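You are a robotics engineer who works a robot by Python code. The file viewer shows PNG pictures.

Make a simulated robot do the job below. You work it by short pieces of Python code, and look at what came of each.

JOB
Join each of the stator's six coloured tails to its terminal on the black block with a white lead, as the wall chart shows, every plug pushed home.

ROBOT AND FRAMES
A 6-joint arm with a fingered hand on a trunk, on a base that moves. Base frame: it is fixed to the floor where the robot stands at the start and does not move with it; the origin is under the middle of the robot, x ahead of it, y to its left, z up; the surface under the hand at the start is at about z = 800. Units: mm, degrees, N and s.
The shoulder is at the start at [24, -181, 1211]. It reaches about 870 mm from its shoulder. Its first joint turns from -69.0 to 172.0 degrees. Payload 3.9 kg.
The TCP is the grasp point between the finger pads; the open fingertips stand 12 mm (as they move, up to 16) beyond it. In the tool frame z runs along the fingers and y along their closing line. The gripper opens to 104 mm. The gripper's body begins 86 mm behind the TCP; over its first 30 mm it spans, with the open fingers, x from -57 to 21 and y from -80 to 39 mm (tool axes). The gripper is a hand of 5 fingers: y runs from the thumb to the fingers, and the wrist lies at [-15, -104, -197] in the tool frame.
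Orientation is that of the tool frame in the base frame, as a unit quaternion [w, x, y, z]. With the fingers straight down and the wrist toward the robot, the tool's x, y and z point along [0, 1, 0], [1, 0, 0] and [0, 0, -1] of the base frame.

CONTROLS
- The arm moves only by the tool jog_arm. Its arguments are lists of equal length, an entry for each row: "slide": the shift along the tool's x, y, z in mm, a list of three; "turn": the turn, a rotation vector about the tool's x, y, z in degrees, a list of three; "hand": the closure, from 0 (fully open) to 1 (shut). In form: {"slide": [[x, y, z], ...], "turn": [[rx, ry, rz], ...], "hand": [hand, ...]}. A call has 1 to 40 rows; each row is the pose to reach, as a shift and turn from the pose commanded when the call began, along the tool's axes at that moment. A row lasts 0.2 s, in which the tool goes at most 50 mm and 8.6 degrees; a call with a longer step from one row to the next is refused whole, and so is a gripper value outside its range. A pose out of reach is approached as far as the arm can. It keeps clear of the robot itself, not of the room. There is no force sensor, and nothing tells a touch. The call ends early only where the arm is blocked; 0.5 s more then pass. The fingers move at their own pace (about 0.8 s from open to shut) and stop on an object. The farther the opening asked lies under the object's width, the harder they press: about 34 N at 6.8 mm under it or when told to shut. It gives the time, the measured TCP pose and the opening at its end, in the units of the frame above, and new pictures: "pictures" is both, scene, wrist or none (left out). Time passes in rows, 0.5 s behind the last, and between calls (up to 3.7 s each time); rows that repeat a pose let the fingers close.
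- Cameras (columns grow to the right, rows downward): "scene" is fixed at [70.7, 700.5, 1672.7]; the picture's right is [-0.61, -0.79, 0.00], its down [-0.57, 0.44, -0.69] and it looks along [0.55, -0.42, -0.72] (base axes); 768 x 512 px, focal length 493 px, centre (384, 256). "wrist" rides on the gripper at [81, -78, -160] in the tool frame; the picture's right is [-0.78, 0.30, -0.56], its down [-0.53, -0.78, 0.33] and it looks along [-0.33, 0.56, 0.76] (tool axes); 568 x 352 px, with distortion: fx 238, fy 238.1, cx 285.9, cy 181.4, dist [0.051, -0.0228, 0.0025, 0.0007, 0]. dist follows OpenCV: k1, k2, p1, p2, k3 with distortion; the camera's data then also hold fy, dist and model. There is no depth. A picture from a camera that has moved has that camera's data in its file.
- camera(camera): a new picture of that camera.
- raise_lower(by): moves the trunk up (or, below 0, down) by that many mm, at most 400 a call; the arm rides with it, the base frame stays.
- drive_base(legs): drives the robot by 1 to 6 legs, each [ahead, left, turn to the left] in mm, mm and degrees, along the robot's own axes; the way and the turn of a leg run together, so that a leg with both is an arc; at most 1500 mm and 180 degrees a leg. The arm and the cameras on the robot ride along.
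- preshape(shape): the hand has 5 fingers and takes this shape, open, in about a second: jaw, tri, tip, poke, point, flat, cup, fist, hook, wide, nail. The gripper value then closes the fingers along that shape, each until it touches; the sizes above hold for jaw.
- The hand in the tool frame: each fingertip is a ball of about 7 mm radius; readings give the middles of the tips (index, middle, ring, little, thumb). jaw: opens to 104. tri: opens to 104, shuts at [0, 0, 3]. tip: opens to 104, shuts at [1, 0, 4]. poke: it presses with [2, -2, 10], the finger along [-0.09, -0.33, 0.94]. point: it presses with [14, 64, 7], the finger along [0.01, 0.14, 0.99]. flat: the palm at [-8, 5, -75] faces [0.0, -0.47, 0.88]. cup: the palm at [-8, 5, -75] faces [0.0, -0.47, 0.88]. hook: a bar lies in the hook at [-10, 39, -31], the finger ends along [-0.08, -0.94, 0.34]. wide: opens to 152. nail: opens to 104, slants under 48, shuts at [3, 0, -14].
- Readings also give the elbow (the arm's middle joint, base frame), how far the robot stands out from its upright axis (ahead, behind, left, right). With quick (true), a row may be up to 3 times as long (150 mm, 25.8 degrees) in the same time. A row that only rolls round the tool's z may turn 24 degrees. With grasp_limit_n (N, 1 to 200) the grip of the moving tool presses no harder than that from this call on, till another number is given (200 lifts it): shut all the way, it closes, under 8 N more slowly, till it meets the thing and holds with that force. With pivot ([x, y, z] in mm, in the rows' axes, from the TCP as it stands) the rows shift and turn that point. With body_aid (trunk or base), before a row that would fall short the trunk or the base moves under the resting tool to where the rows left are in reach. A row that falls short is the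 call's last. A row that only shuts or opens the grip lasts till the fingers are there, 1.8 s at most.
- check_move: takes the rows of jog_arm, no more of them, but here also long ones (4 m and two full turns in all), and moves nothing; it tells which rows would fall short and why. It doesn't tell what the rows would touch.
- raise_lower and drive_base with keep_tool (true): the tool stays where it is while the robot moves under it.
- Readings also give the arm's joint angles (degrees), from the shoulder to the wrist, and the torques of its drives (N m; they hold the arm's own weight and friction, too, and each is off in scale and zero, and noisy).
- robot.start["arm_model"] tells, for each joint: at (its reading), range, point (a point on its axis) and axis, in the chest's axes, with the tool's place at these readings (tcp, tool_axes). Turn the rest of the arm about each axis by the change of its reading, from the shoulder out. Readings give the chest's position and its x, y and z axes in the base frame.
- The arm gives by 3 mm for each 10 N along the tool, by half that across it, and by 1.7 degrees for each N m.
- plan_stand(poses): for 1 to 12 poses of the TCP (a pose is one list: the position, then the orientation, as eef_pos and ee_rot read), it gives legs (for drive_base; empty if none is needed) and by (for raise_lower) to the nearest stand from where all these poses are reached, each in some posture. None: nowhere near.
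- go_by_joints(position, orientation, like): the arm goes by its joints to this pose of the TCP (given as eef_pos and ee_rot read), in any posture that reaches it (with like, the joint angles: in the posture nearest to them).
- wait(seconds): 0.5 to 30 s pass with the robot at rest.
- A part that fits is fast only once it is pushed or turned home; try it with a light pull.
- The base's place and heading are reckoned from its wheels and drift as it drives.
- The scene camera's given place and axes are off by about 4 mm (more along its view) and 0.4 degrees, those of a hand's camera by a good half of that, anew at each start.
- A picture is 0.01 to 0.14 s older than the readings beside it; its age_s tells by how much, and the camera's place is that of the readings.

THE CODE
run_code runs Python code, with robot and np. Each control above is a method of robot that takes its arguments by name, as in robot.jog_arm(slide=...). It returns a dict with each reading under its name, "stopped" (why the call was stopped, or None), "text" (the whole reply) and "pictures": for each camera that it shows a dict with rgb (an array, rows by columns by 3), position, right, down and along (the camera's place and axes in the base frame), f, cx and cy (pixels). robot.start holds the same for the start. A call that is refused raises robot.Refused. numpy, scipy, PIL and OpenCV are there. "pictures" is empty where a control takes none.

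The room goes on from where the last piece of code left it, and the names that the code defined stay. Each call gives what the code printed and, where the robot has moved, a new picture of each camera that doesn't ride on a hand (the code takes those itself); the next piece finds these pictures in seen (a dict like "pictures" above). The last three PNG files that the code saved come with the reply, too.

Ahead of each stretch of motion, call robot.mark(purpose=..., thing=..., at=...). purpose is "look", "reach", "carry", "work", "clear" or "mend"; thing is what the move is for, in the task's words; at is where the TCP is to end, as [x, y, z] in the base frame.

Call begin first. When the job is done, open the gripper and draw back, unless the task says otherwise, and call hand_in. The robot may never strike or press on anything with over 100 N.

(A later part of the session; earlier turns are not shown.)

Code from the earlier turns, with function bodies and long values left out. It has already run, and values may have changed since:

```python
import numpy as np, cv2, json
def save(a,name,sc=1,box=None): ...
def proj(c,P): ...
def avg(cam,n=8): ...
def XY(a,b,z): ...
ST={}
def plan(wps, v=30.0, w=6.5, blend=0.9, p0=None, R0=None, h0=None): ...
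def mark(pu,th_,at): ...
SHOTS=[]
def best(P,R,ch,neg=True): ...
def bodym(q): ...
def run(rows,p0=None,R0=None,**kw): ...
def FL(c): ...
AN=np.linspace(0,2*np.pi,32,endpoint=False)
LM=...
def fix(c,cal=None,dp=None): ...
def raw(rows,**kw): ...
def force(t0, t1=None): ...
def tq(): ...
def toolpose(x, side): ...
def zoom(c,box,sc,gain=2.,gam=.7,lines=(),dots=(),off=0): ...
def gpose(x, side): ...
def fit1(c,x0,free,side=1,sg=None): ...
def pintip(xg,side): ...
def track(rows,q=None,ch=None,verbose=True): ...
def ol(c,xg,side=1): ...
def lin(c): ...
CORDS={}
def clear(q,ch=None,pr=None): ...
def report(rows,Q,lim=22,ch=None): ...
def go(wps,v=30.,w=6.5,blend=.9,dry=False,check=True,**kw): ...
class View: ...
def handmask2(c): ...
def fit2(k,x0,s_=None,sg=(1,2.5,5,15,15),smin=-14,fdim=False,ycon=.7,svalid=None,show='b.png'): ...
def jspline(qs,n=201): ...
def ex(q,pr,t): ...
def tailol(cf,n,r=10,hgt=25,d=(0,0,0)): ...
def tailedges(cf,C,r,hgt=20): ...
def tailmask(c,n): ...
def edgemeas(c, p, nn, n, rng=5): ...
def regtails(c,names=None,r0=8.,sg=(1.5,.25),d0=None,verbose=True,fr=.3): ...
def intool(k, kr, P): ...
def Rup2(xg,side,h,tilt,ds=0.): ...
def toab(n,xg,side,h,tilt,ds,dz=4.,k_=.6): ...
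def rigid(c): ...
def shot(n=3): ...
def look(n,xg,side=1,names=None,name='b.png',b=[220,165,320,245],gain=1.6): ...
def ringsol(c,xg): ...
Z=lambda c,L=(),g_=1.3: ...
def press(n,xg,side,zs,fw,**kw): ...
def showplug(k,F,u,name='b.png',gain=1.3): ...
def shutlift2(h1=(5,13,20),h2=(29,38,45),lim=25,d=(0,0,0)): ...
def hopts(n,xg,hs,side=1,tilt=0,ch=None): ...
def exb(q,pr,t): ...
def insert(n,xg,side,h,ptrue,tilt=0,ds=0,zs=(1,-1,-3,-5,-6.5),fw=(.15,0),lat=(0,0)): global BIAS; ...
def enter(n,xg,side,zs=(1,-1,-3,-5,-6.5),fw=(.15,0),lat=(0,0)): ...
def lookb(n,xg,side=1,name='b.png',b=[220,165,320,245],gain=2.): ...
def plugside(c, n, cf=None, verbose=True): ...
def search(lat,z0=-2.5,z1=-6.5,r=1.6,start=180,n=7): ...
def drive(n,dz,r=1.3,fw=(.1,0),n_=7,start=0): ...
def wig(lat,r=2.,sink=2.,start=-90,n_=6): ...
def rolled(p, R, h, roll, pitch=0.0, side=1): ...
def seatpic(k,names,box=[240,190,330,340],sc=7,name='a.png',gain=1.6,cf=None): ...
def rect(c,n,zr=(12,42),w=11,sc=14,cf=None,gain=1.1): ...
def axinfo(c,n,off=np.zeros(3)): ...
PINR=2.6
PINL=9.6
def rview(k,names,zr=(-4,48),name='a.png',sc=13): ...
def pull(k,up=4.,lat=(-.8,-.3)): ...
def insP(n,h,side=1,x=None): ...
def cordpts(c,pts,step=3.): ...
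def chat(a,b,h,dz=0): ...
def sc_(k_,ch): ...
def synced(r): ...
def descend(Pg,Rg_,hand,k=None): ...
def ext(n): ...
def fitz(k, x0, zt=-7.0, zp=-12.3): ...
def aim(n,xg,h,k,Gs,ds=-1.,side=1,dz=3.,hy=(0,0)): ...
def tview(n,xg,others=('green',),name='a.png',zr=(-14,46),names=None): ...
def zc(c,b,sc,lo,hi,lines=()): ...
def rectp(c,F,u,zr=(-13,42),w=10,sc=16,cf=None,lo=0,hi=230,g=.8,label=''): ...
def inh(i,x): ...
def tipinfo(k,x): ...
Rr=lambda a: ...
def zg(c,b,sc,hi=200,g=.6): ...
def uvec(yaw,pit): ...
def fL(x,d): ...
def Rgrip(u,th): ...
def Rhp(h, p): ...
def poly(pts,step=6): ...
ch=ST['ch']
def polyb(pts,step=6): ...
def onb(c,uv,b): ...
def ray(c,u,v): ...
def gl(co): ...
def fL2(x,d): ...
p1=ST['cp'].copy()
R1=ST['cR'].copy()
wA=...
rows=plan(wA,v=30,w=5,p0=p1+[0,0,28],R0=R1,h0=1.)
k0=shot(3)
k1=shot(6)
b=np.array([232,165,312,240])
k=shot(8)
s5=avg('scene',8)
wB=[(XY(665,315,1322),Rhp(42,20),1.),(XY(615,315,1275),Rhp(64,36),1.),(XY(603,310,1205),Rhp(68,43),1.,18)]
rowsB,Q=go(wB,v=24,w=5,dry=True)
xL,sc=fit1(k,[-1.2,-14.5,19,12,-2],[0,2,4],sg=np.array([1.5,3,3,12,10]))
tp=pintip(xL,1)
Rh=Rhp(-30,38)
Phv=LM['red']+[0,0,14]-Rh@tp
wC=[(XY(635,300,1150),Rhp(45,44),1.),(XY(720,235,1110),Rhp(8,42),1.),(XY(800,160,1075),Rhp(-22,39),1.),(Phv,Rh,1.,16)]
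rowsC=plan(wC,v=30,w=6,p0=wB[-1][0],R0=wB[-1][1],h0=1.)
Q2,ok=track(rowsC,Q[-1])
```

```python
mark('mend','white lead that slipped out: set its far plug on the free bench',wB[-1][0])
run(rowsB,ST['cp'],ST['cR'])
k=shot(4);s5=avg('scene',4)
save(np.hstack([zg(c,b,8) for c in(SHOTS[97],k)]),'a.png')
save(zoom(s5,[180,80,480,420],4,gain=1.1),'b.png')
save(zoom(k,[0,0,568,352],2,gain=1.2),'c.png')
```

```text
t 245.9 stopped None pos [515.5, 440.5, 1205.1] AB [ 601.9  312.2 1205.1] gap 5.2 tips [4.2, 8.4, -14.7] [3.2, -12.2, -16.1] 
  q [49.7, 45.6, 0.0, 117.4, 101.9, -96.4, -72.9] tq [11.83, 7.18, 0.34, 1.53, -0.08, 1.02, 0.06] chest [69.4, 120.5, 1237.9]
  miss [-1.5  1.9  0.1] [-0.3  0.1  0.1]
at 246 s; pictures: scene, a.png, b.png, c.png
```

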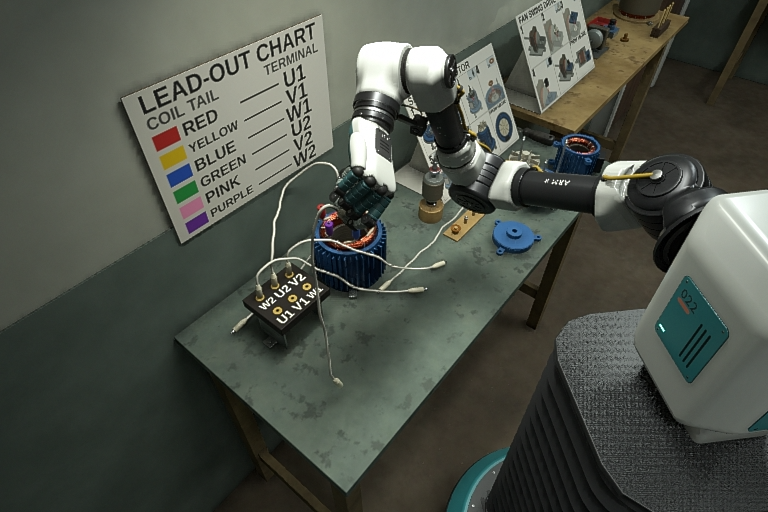

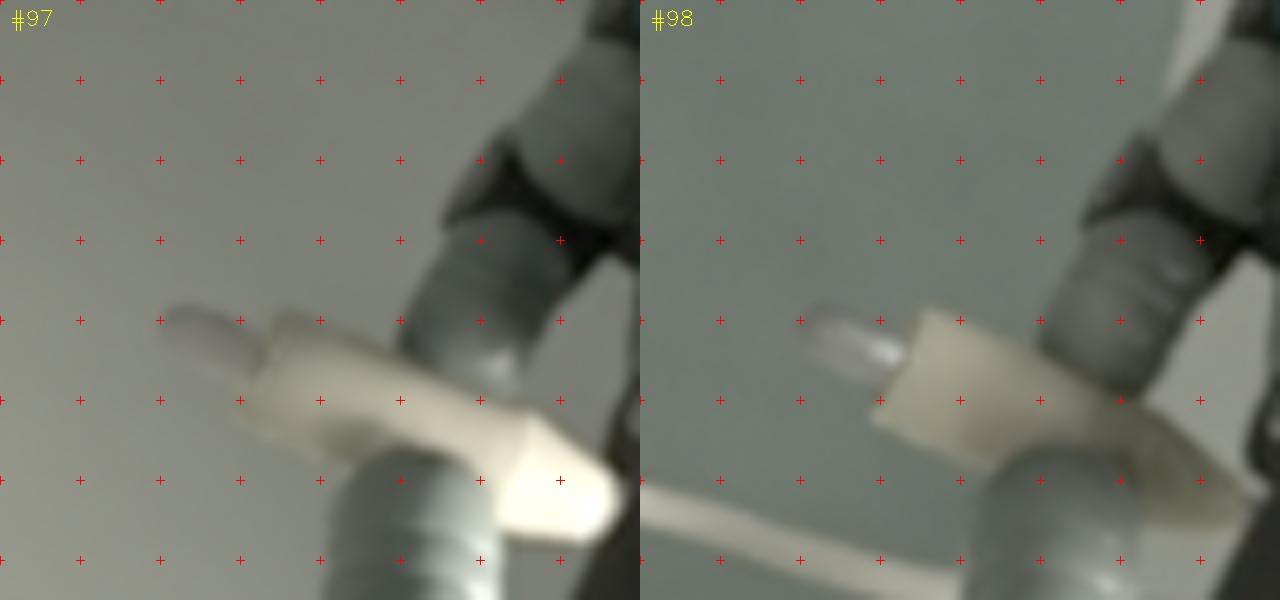

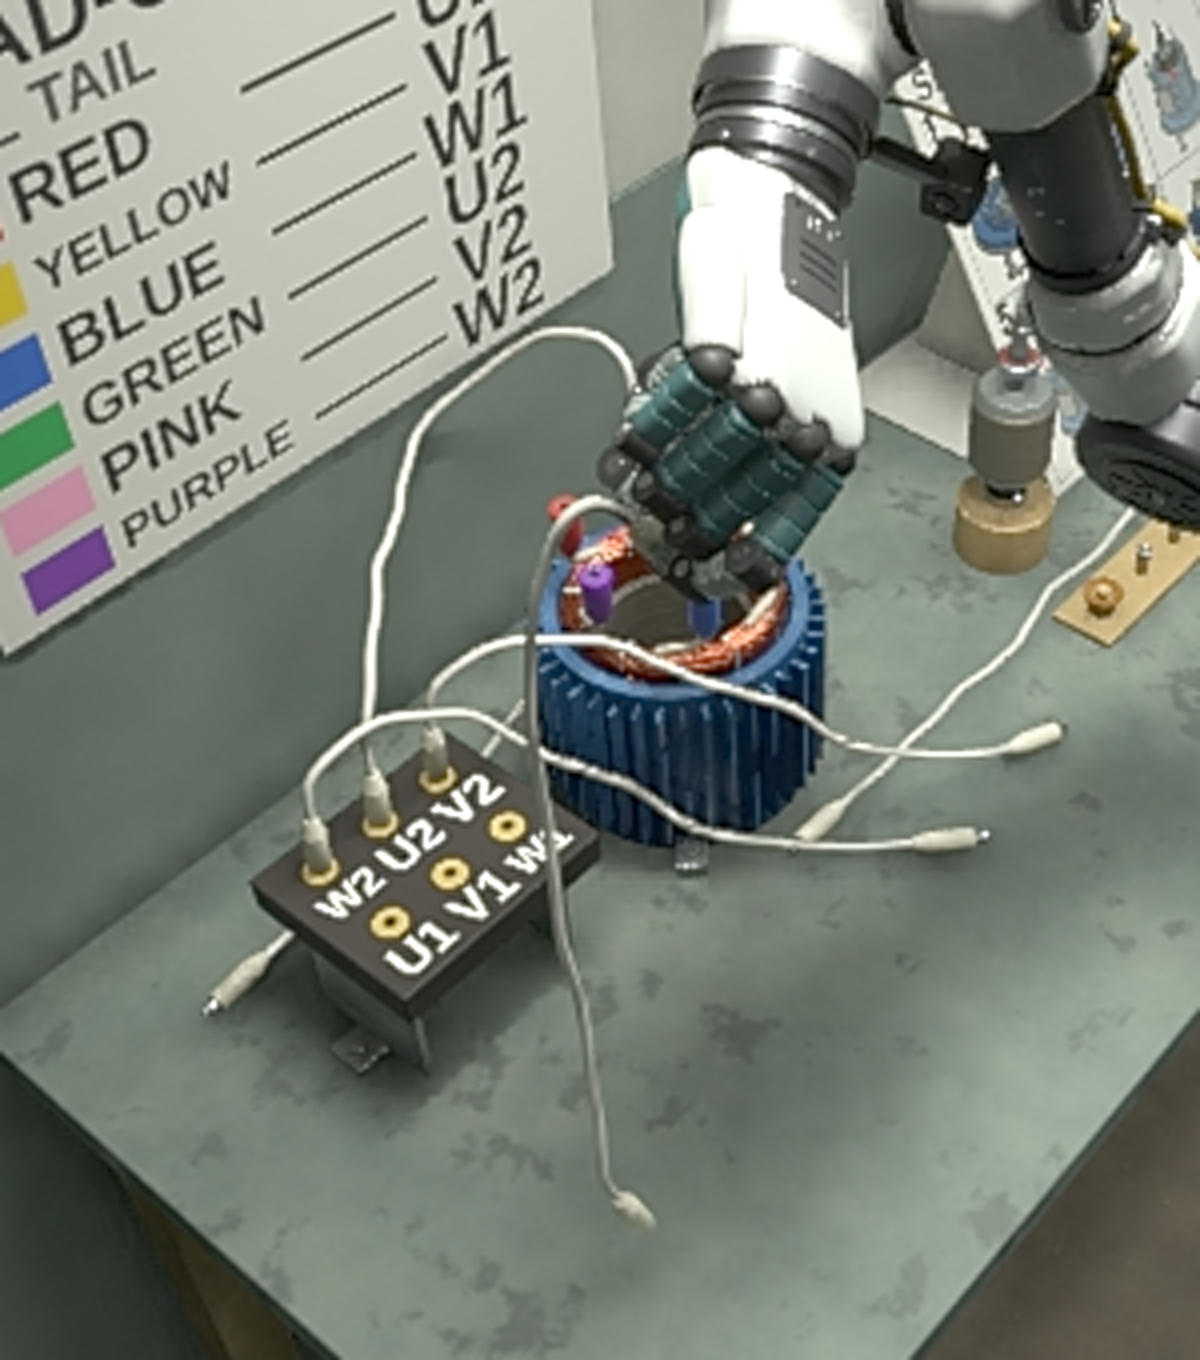

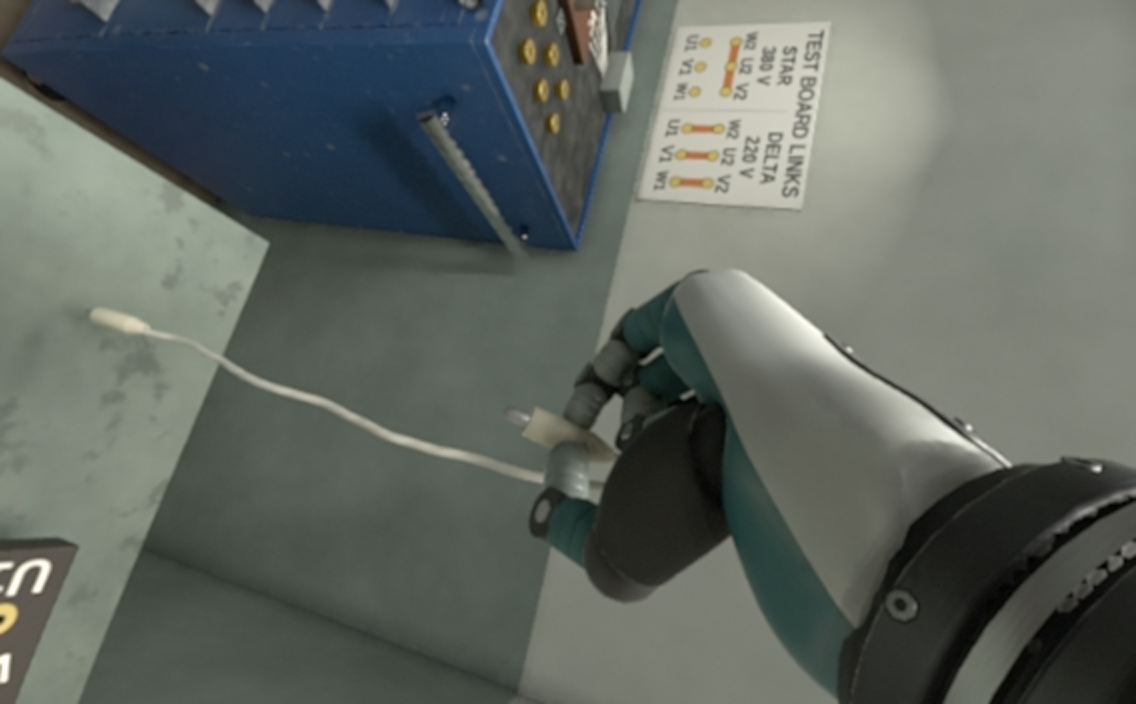

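```python
xL=np.array([-1.6,-13.5,19.3,11,0.]);xL,sc=fit1(k,xL,[0,2,4],sg=np.array([1.5,3,3,12,10]));tp=pintip(xL,1);print(xL,tp)
for h in(-35,-40,-45):
    for p in(12,25,38):
        R=Rhp(h,p);P=LM['red']+[0,0,-2 if p>15 else -11]-R@tp;b_=best(P,R,ch);print(h,p,b_[0],{k_:(round(v[0]),v[1]) for k_,v in clear(b_[1],ch,(P,R)).items() if v[0]<22 and k_!='red'})
hR=-40;Rh=Rhp(hR,38);Phv=LM['red']+[0,0,12]-Rh@tp
wC=[(XY(625,305,1150),Rhp(48,44),1.),(XY(710,240,1105),Rhp(5,42),1.),(XY(800,165,1072),Rhp(-30,39),1.),(Phv+[0,0,14],Rh,1.,22),(Phv,Rh,1.,9)]
rowsC,Q=go(wC,v=30,w=6.5,dry=True)
```

```text
[ -1.1 -13.5  18.8  11.   -4.3] [30.8 -3.2 -8.1]
-35 12 43 {'blue': (16, 'tbase'), 'purple': (20, 'palm'), 'plug green': (22, 'tIP')}
-35 25 45 {'plug green': (16, 'tIP'), 'cord G': (20, 'tIP')}
-35 38 44 {'green': (21, 'tIP'), 'plug green': (10, 'tIP'), 'cord G': (14, 'cPIP')}
-40 12 43 {'blue': (16, 'tmeta'), 'cord V2': (20, 'palm')}
-40 25 47 {'plug green': (19, 'tIP')}
-40 38 43 {'plug green': (12, 'tIP'), 'cord G': (11, 'cPIP')}
-45 12 42 {'blue': (17, 'tmeta'), 'purple': (21, 'tmeta'), 'cord V2': (20, 'palm')}
-45 25 48 {'plug green': (21, 'tIP'), 'cord G': (22, 'cPIP')}
-45 38 40 {'plug green': (15, 'tIP'), 'cord G': (9, 'cPIP')}
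rows 24 err 0 maxstep 7.8 margin 11.0 body 38.8 16 min|q6| 73.0 minq4 98.0 end [ 23.3  34.1  98.4  -6.1 -73.5 -21.9]
  near: {'plug green': (12, 'tIP', 21), 'cord G': (15, 'iDIP', 21)}
at 249 s; pictures: scene
```

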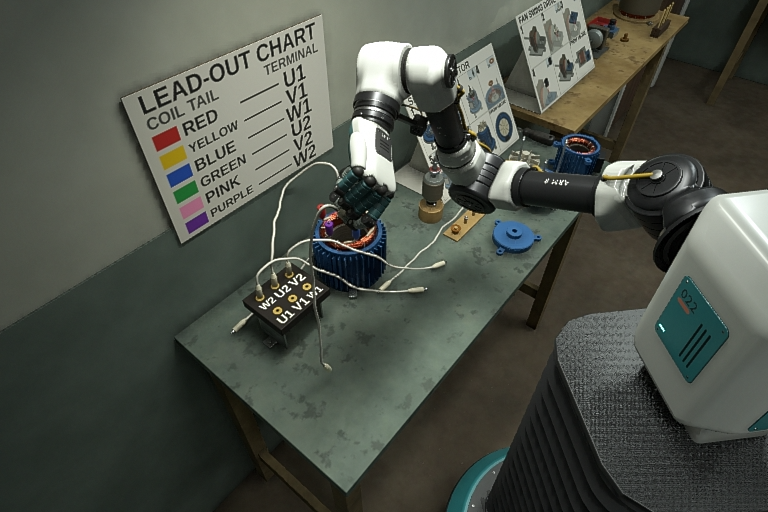

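```python
mark('carry','white lead: its plug to the red tail',Phv)
run(rowsC,ST['cp'],ST['cR']);ST['t0']=tq()
k=tview('red',xL,others=());s5=avg('scene',6)
b=np.array([222,165,312,240]);save(np.hstack([zg(c,b,8) for c in(SHOTS[98],k)]),'c.png')
save(zoom(s5,[200,130,460,400],5,gain=1.1),'b.png')
```

```text
t 254.2 stopped None pos [811.0, 310.6, 1017.1] AB [ 860.3  118.7 1017.1] gap 4.8 tips [4.2, 8.4, -14.7] [2.8, -12.5, -14.9] 
  q [23.0, 34.4, 0.0, 99.6, -5.7, -74.4, -21.7] tq [10.39, 9.67, 0.47, 5.98, -1.09, 0.85, -0.01] chest [69.3, 121.1, 1237.2]
  miss [-2.5  0.9  0.8] [0.  0.3 0.1]
pin-sock [-1.4  0.8 13.4] seen [839.7 131.9 984. ]
# 99 axis at x=3 [  3.   -2.9 -27.9] tips [4.2, 8.4, -14.7] [2.8, -12.5, -14.9] pinch h 47.4 rigid-cmd [-2.7  1.7  0.2]
at 254 s; pictures: scene, a.png, c.png, b.png
```

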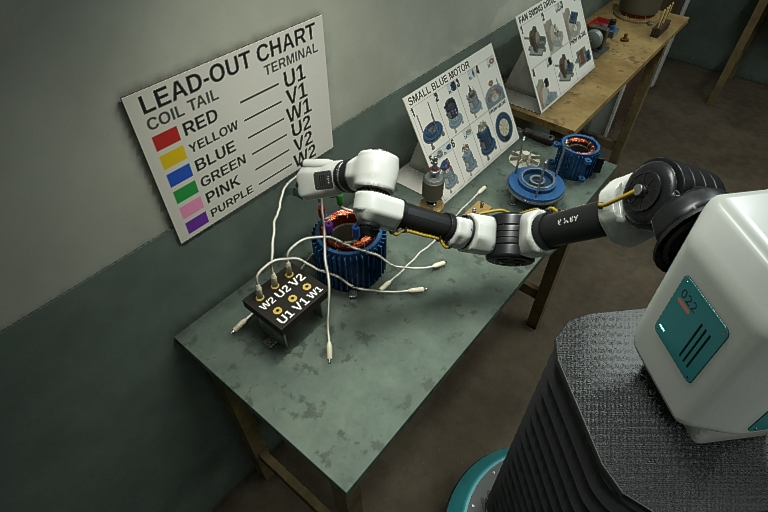

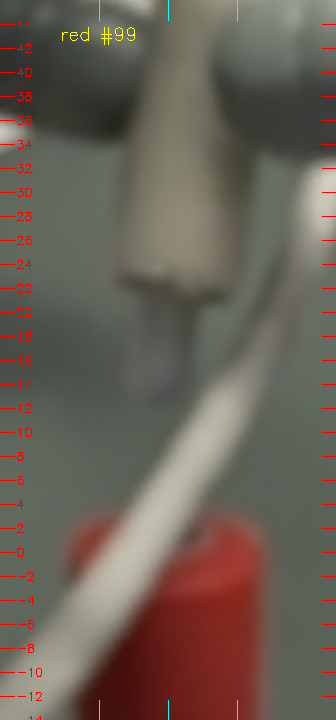

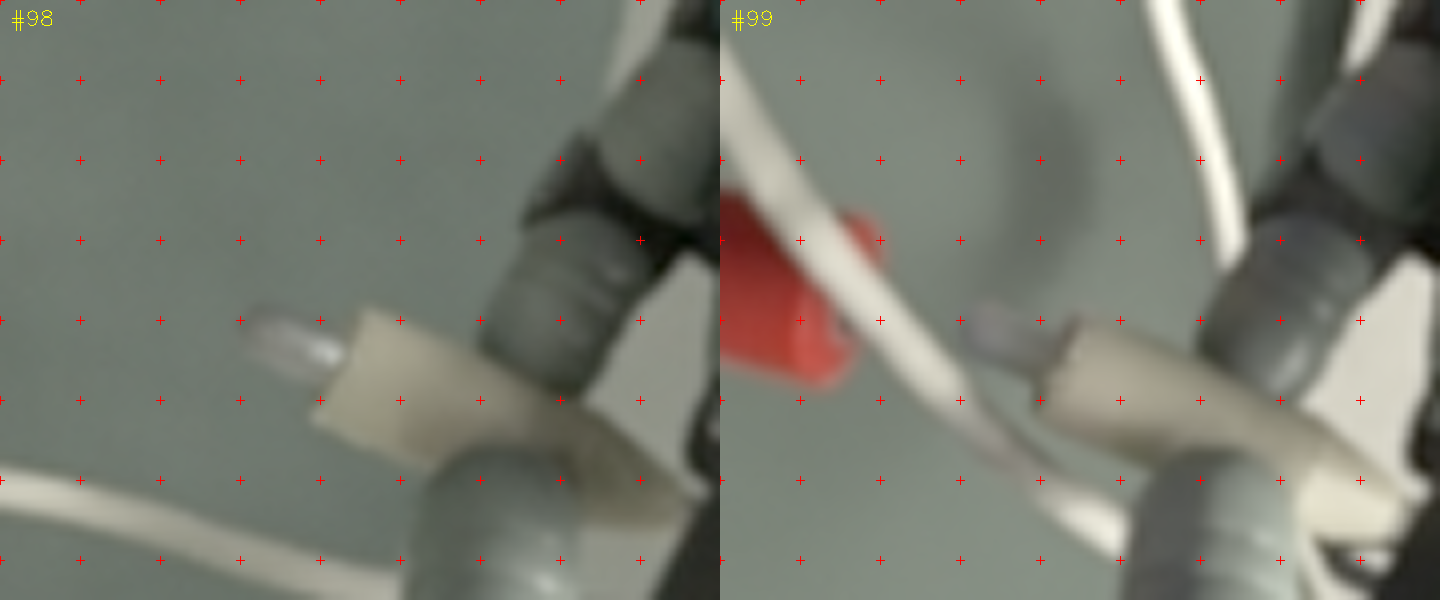

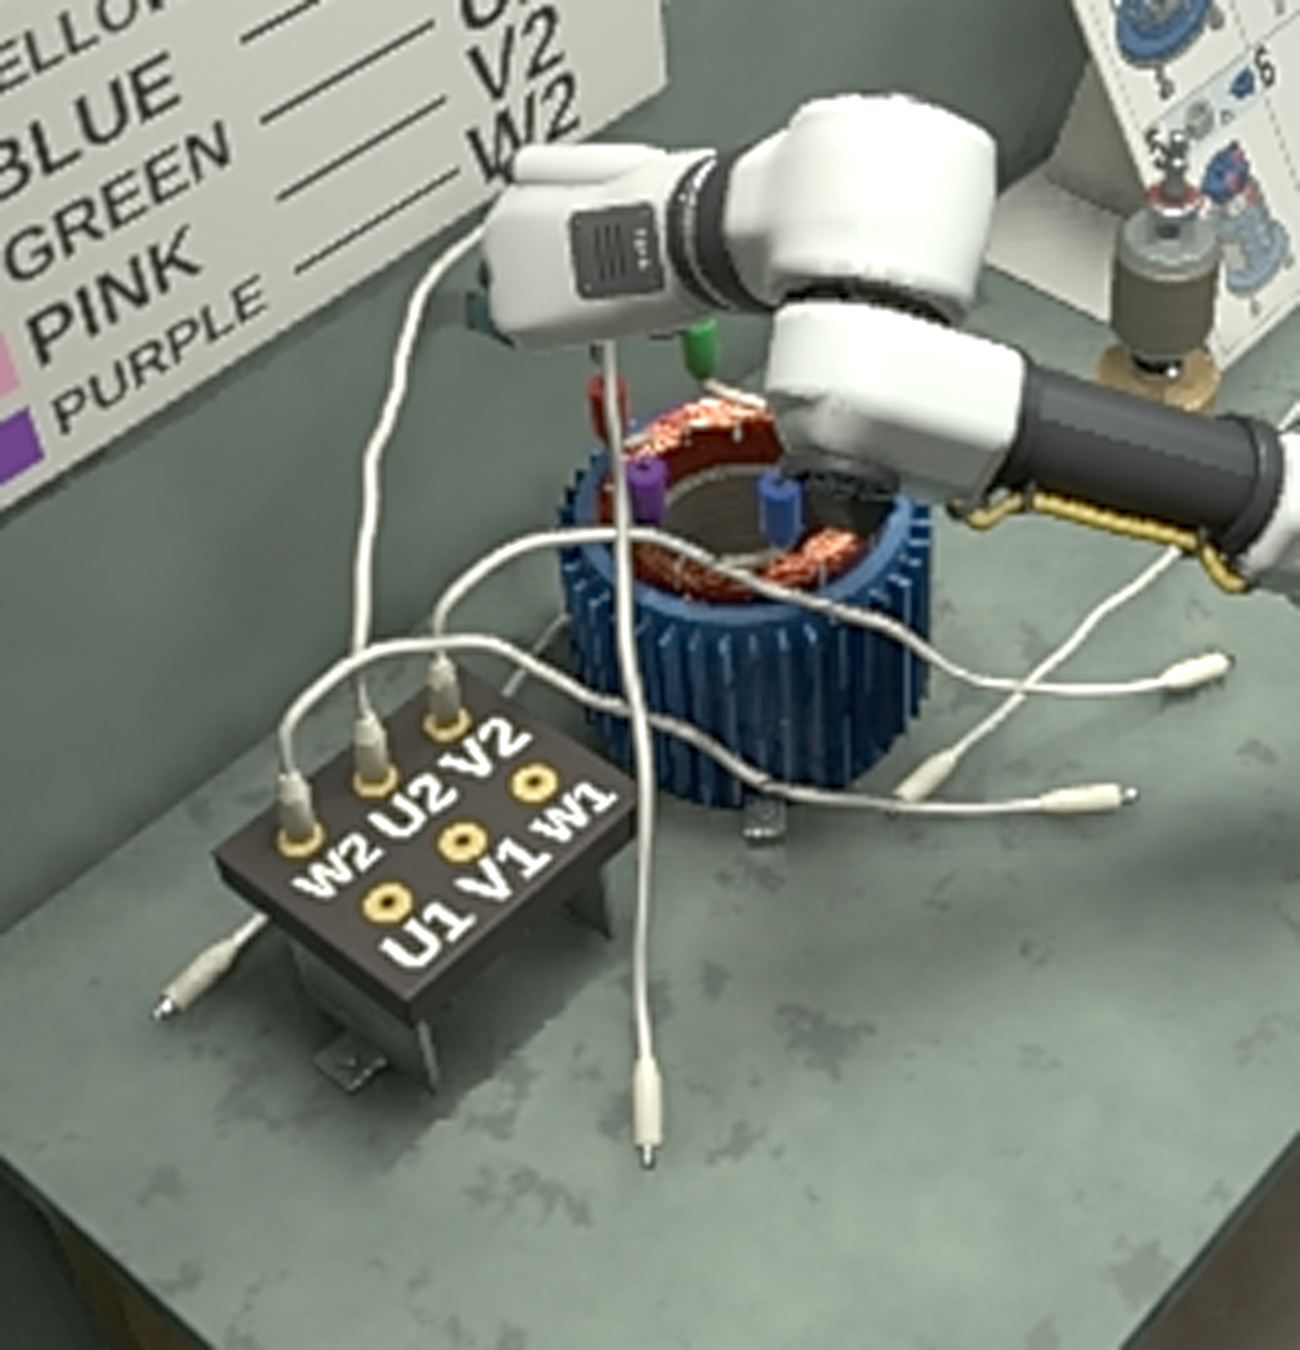

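```python
def sph(x):
    F,u=toolpose(gpose(x,1),1);return F+(PINL-PINR)*u
def rel(k,x,G=None):
    G=k['Gs'] if G is None else G
    w=k['p']+k['R']@sph(x);r_=G-fix(k)['position'];slope=-r_[2]/np.hypot(*r_[:2]);r_[2]=0;r_/=np.linalg.norm(r_);l_=np.cross([0,0,1.],r_);e=w-G
    # where the tip stands if it rests on the top plane
    c0=fix(k)['position'];d=w-c0;wc=c0+d*(G[2]+PINR-c0[2])/d[2]
    print('tip-sock ray,left,z',np.round([e@r_,e@l_,e[2]-PINR],1),'slope',round(slope,2),'| if on the top: ray',round((wc-G)@r_,1),'left',round((wc-G)@l_,1));return r_,l_,np.array([e@r_,e@l_,e[2]-PINR])
k=shot(16);xr=regtails(k,sg=(3,.25));kr=fix(k,dp=xr[:6]);k['kr']=kr;k['Gs']=intool(k,kr,LM['red'])
y=fit2(k,xL,sg=(1.5,2.,5,30,15),show='b.png')
xL,sc=fit1(k,[-1.6,-13.5,19.3,11,0.],[0,2,4],sg=np.array([1.5,3,3,12,10]));print(xL,pintip(xL,1));rel(k,xL)
cir=np.stack([np.cos(AN),np.sin(AN),0*AN],1)
def sockol(k,n,r=(8,2.9)):return [proj(k['kr'],LM[n]+r_*cir) for r_ in r]
save(zoom(k,[210,170,300,235],14,gain=1.7,lines=ol(k,xL,1)+sockol(k,'red')),'a.png')
```

```text
cam shift [ 0.8 -0.6 -0.3] rot [-0.06, -0.48, -0.03] r 7.88
   red [(9, 1.2), (12, 0.1), (6, 0.3)]
   green [(12, 0.0), (12, 0.2), (11, 1.5)]
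   yellow [(12, 0.1), (2, -1.4)]
   pink []
   blue [(12, -0.1), (12, -0.3), (11, -0.4)]
   purple [(12, -0.1), (12, 0.3), (6, -0.2)]
fit [-1.67, -18.34, 22.11, 9.78, -9.19, -0.0, -0.0, 0.0, 5.74, 9.61, 2.6] sd [0.6, 1.7, 0.6, 2.8, 1.2] cost 84.6 tip [ 33.8  -6.7 -13. ]
[ -1.3 -13.5  19.5  11.   -2.3] [31.6 -2.5 -7.9]
tip-sock ray,left,z [-0.5  0.8 12.4] slope 0.41 | if on the top: ray 38.0 left 1.0
at 254 s; pictures: b.png, a.png
```

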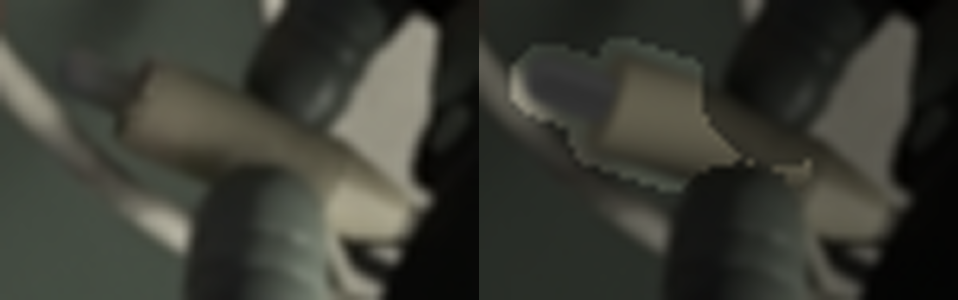

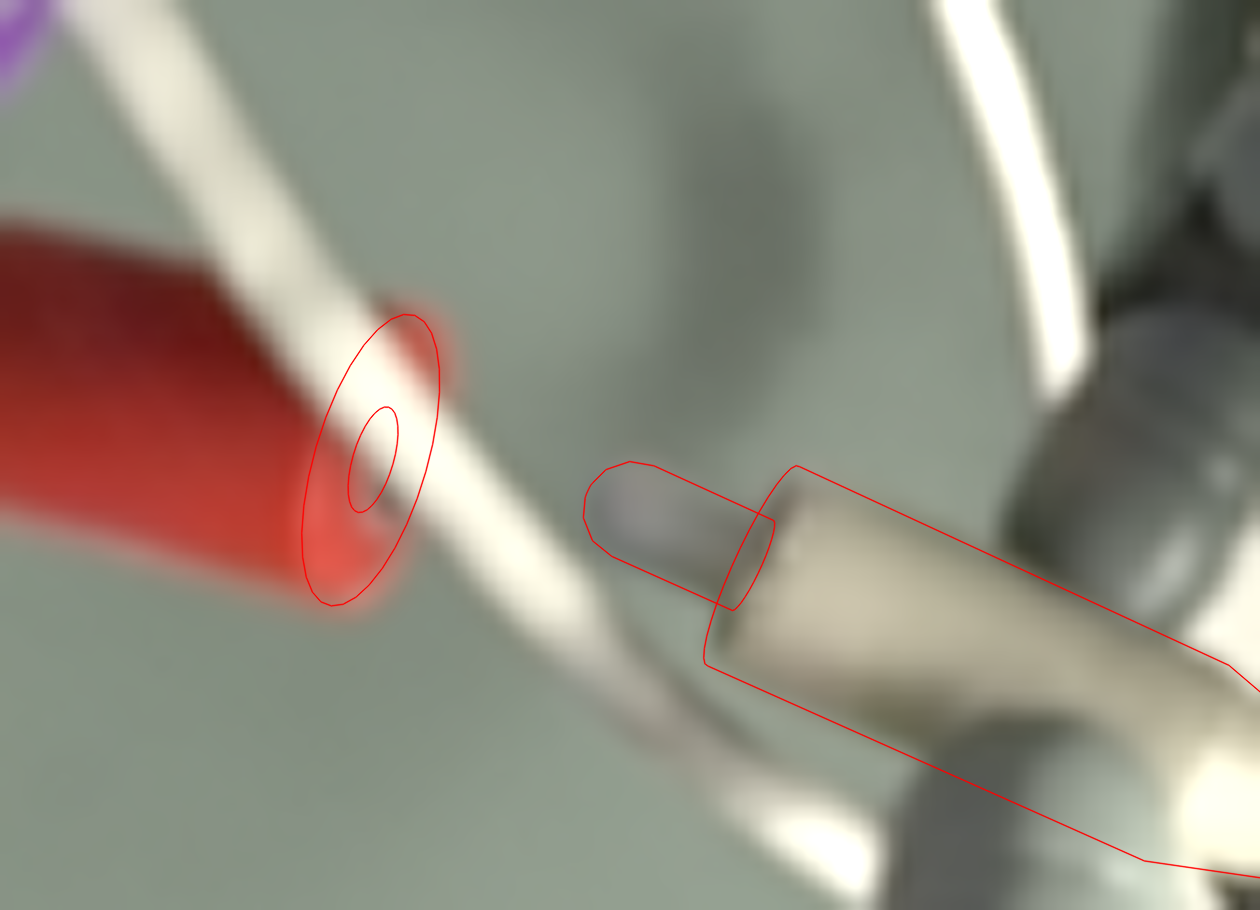

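```python
rv_,lv_,e=rel(k,xL)
mark('work','white lead: push its plug into the red tail',ST['cp']+[0,0,-25])
p0=ST['cp'].copy();dl=(1.0)*rv_-.6*lv_
raw([(p0+dl*min(1,z/6)+[0,0,-z],None,1.) for z in(2.5,6,9.5,12,13.8,15)]);print(force(ST['t0']))
def tlook(n,x,box=[222,172,292,232],N=12,fit=True):
    k=shot(N);xr=regtails(k,verbose=False,sg=(3,.25));kr=fix(k,dp=xr[:6]);k['kr']=kr;k['Gs']=intool(k,kr,LM[n]);axinfo(k,n,k['Gs']-LM[n])
    x2=x
    if fit:x2,sc=fit1(k,x,[0,2,4],sg=np.array([.7,3,1.5,12,4]));print(x2)
    rel(k,x2)
    save(np.hstack([zoom(k,box,13,gain=1.7),zoom(k,box,13,gain=1.7,lines=ol(k,x2,1)+sockol(k,n))]),'a.png');save(rect(k,n,zr=(-10,44),w=14,sc=14,cf=kr,gain=1.4),'b.png');return k,x2
k,x2=tlook('red',xL)
```

```text
tip-sock ray,left,z [-0.5  0.8 12.4] slope 0.41 | if on the top: ray 38.0 left 1.0
t 255.7 stopped None pos [813.5, 311.0, 1004.0] AB [ 862.8  118.5 1004. ] gap 4.8 tips [4.2, 8.4, -14.7] [2.3, -12.0, -15.3] 
  q [21.9, 34.0, 0.0, 98.3, -6.5, -72.1, -20.9] tq [7.68, 8.27, 0.52, 3.91, 0.09, 0.3, 0.17] chest [68.8, 119.8, 1237.2]
  miss [-1.   2.   2.7] [0.3 0.  0.3]
[-1.3 -0.5  6.2]
# 101 axis at x=3 [  3.   -3.8 -30.1] tips [4.2, 8.4, -14.7] [2.3, -12.0, -15.3] pinch h 36.9 rigid-cmd [-0.8  2.1  3.2]
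[ -1.3 -13.5  18.6  11.    0.2]
tip-sock ray,left,z [2.4 1.7 1.3] slope 0.34 | if on the top: ray 6.5 left 1.8
at 256 s; pictures: scene, a.png, b.png
```

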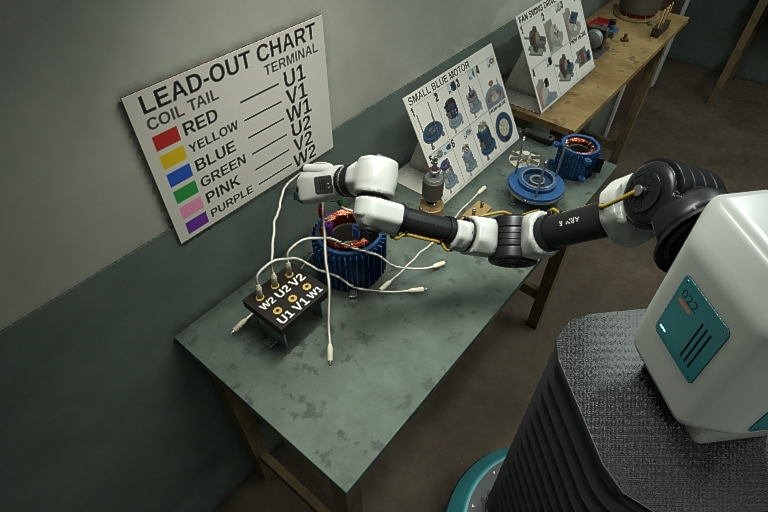

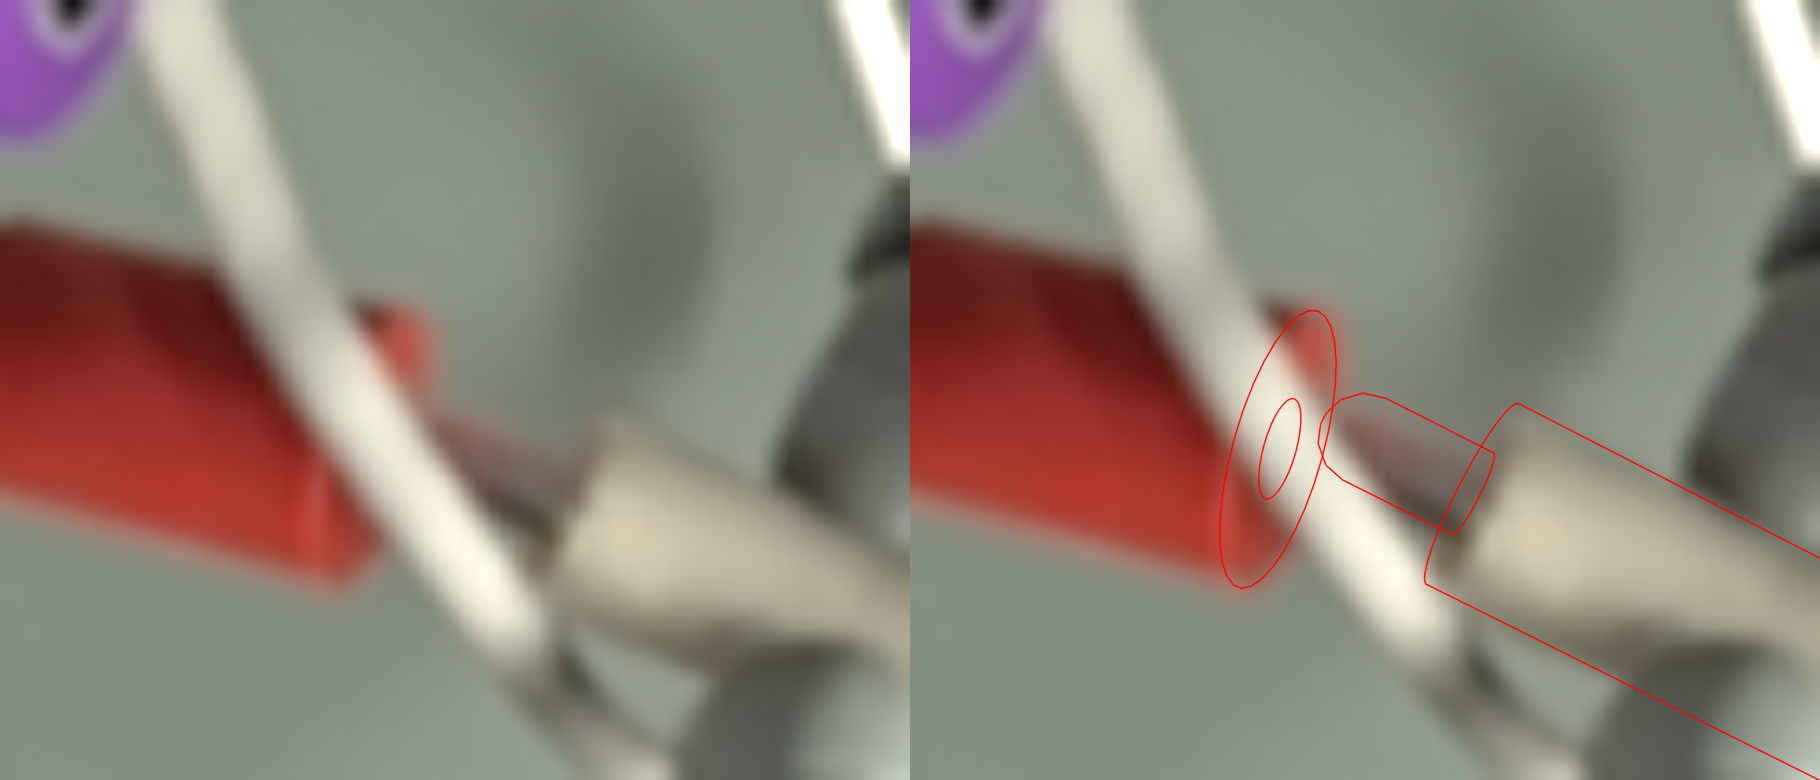

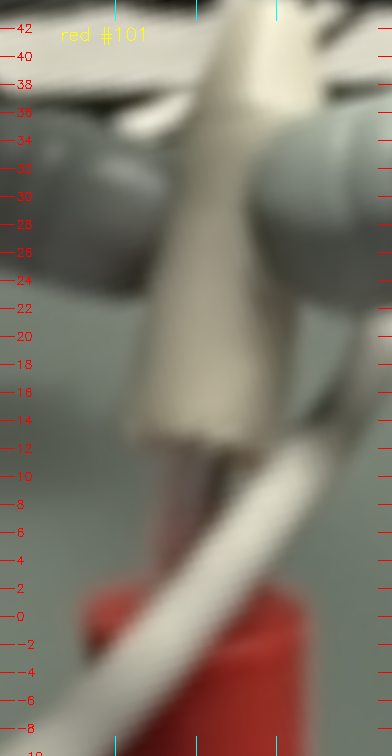

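```python
rv_,lv_,e=rel(k,x2);p0=ST['cp'].copy();nn_=-.5*rv_-.87*lv_;dh=-5.3*rv_-1.4*lv_
mark('mend','white lead: brush its cord off the red tail and bring the pin over the hole',p0+dh)
raw([(p0+[0,0,3],None,1.),(p0+dh*.5+[0,0,4.5],None,1.),(p0+dh+3*nn_+[0,0,4.5],None,1.),(p0+dh+8*nn_+[0,0,4],None,1.),(p0+dh+8*nn_+[0,0,4],None,1.),(p0+dh+4*nn_+[0,0,4.5],None,1.),(p0+dh+[0,0,5],None,1.)]);print(force(ST['t0']))
xM=np.array([-1.3,-12.8,19.,15,1.5]);k,x2=tlook('red',xM)
```

```text
tip-sock ray,left,z [2.4 1.7 1.3] slope 0.34 | if on the top: ray 6.5 left 1.8
t 257.5 stopped None pos [808.6, 307.6, 1006.8] AB [ 857.3  116.3 1006.8] gap 4.5 tips [4.2, 7.8, -13.4] [3.9, -11.4, -14.5] 
  q [21.1, 34.4, 0.0, 100.1, -6.2, -73.5, -20.6] tq [11.05, 10.17, 0.42, 5.61, -0.96, 1.06, 0.02] chest [69.6, 120.9, 1237.9]
  miss [-0.6 -0.1  0.5] [0.1 0.3 0.1]
[-2.5 -0.5  0.5]
# 102 axis at x=3 [  3.    1.4 -25.5] tips [4.2, 7.8, -13.4] [3.9, -11.4, -14.5] pinch h 36.2 rigid-cmd [-1.1  1.3  0.2]
[ -1.2 -12.8  19.7  15.    4.6]
tip-sock ray,left,z [-0.6 -0.2  1.2] slope 0.34 | if on the top: ray 3.2 left -0.2
at 258 s; pictures: scene, a.png, b.png
```

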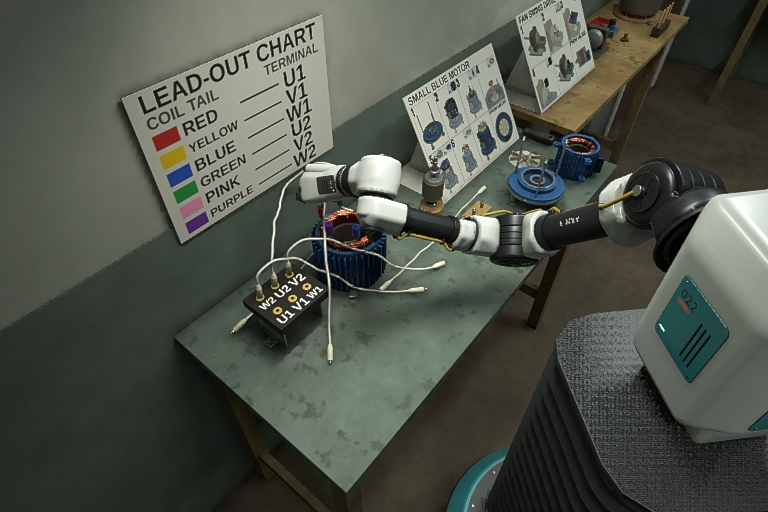

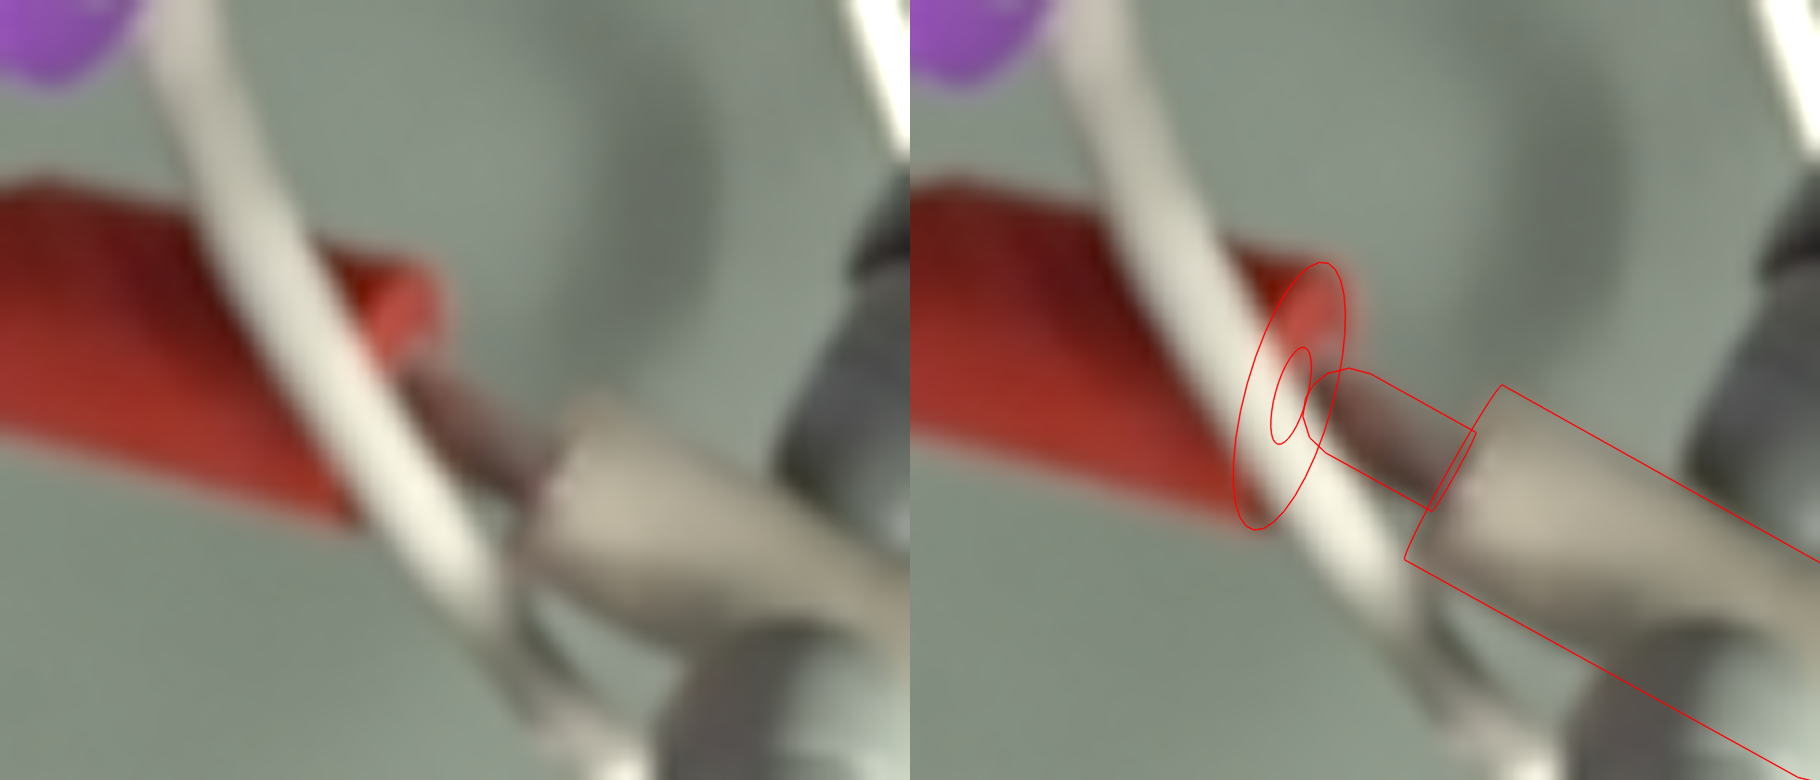

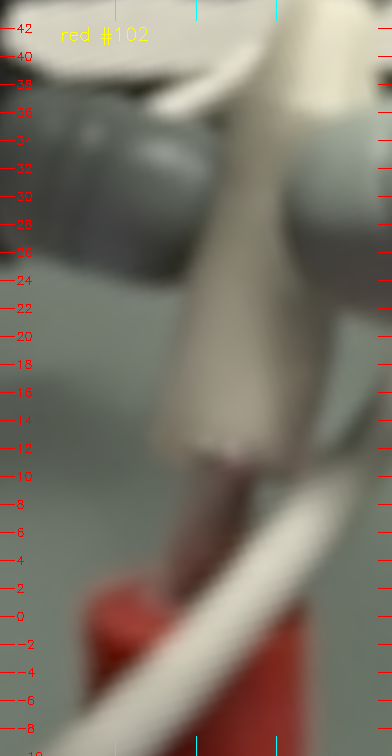

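```python
rv_,lv_,e=rel(k,x2);p0=ST['cp'].copy();dl=.2*rv_-.2*lv_
mark('work','white lead: push its plug into the red tail',p0+[0,0,-12])
raw([(p0+dl+[0,0,-z],None,1.) for z in(1.5,3,4.3,5.3)]);print(force(ST['t0']))
k,x2=tlook('red',x2)
```

```text
tip-sock ray,left,z [-0.6 -0.2  1.2] slope 0.34 | if on the top: ray 3.2 left -0.2
t 258.5 stopped None pos [808.2, 309.1, 1002.8] AB [ 857.2  117.9 1002.8] gap 4.4 tips [4.2, 7.8, -13.4] [3.2, -11.6, -14.9] 
  q [20.9, 34.2, 0.0, 99.9, -6.5, -72.9, -20.3] tq [7.77, 7.93, 0.69, 4.06, -0.12, 0.51, 0.19] chest [69.3, 120.5, 1237.9]
  miss [-1.2  1.6  1.8] [0.3 0.2 0.3]
[-1.8 -0.7  5.5]
# 103 axis at x=3 [  3.    1.2 -25.2] tips [4.2, 7.8, -13.4] [3.2, -11.6, -14.9] pinch h 33.8 rigid-cmd [-1.4  1.8  2.3]
[ -1.  -12.8  18.1  15.    4.5]
tip-sock ray,left,z [-0.2 -0.1  0.6] slope 0.33 | if on the top: ray 1.7 left -0.1
at 259 s; pictures: scene, a.png, b.png
```

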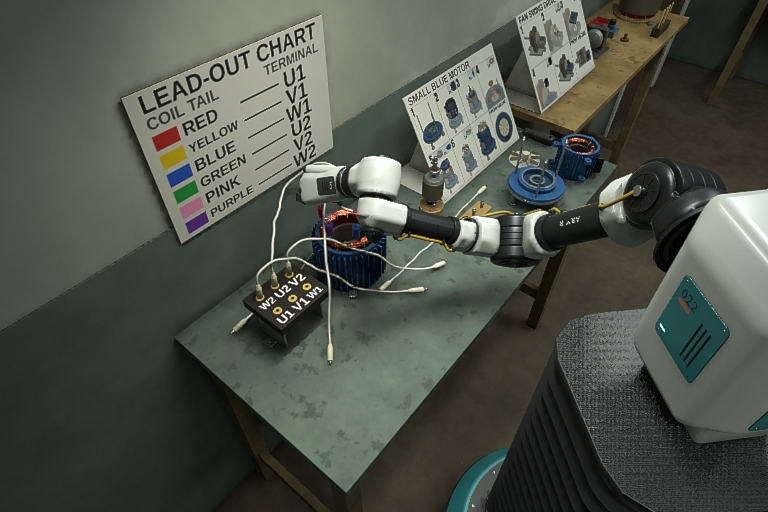

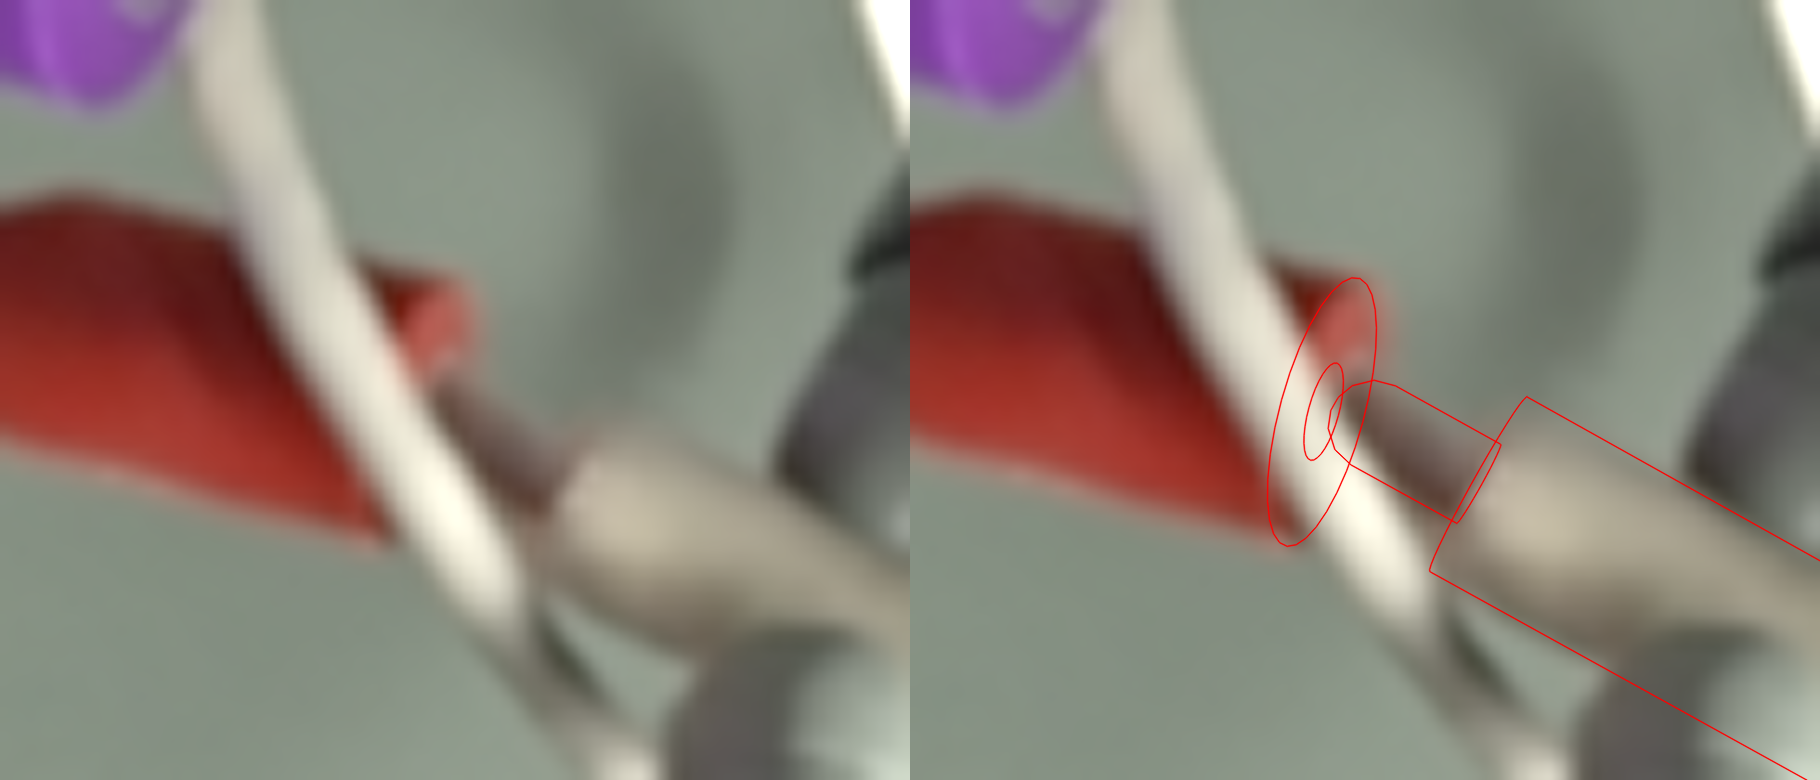

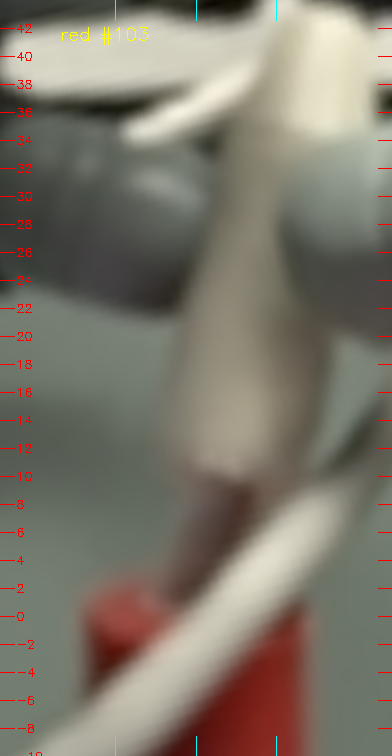

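```python
def flat(c,n,cf,r=10,sc=24,dz=0.,gain=1.5):
    v=LM[n]-cf['position'];v[2]=0;v/=np.linalg.norm(v);lf=np.cross([0,0,1.],v)
    T,S=np.meshgrid(np.arange(r,-r,-1/sc),np.arange(r,-r,-1/sc));P=LM[n]+[0,0,dz]+T[...,None]*lf+S[...,None]*v;uv=proj(cf,P.reshape(-1,3)).astype(np.float32).reshape(T.shape+(2,))
    im=np.clip(cv2.remap(FL(c).astype(np.float32),uv[...,0],uv[...,1],cv2.INTER_CUBIC)*gain,0,255);im=(255*(im/255)**.75).astype(np.uint8).copy()
    for rr in(2.9,8):cv2.circle(im,(r*sc,r*sc),int(rr*sc),(0,255,255),1,cv2.LINE_AA)
    cv2.putText(im,n+' #%d'%c['id'],(10,20),0,.6,(255,255,0));return im
save(np.vstack([np.hstack([flat(k,n,k['kr']) for n in('blue','purple','yellow','red')]),np.hstack([flat(SHOTS[i],'red',SHOTS[i]['kr']) for i in(100,101,102,103)])]),'a.png')
save(zoom(k,[60,60,400,352],4,gain=1.4),'b.png')
```

```text
at 259 s; pictures: a.png, b.png
```

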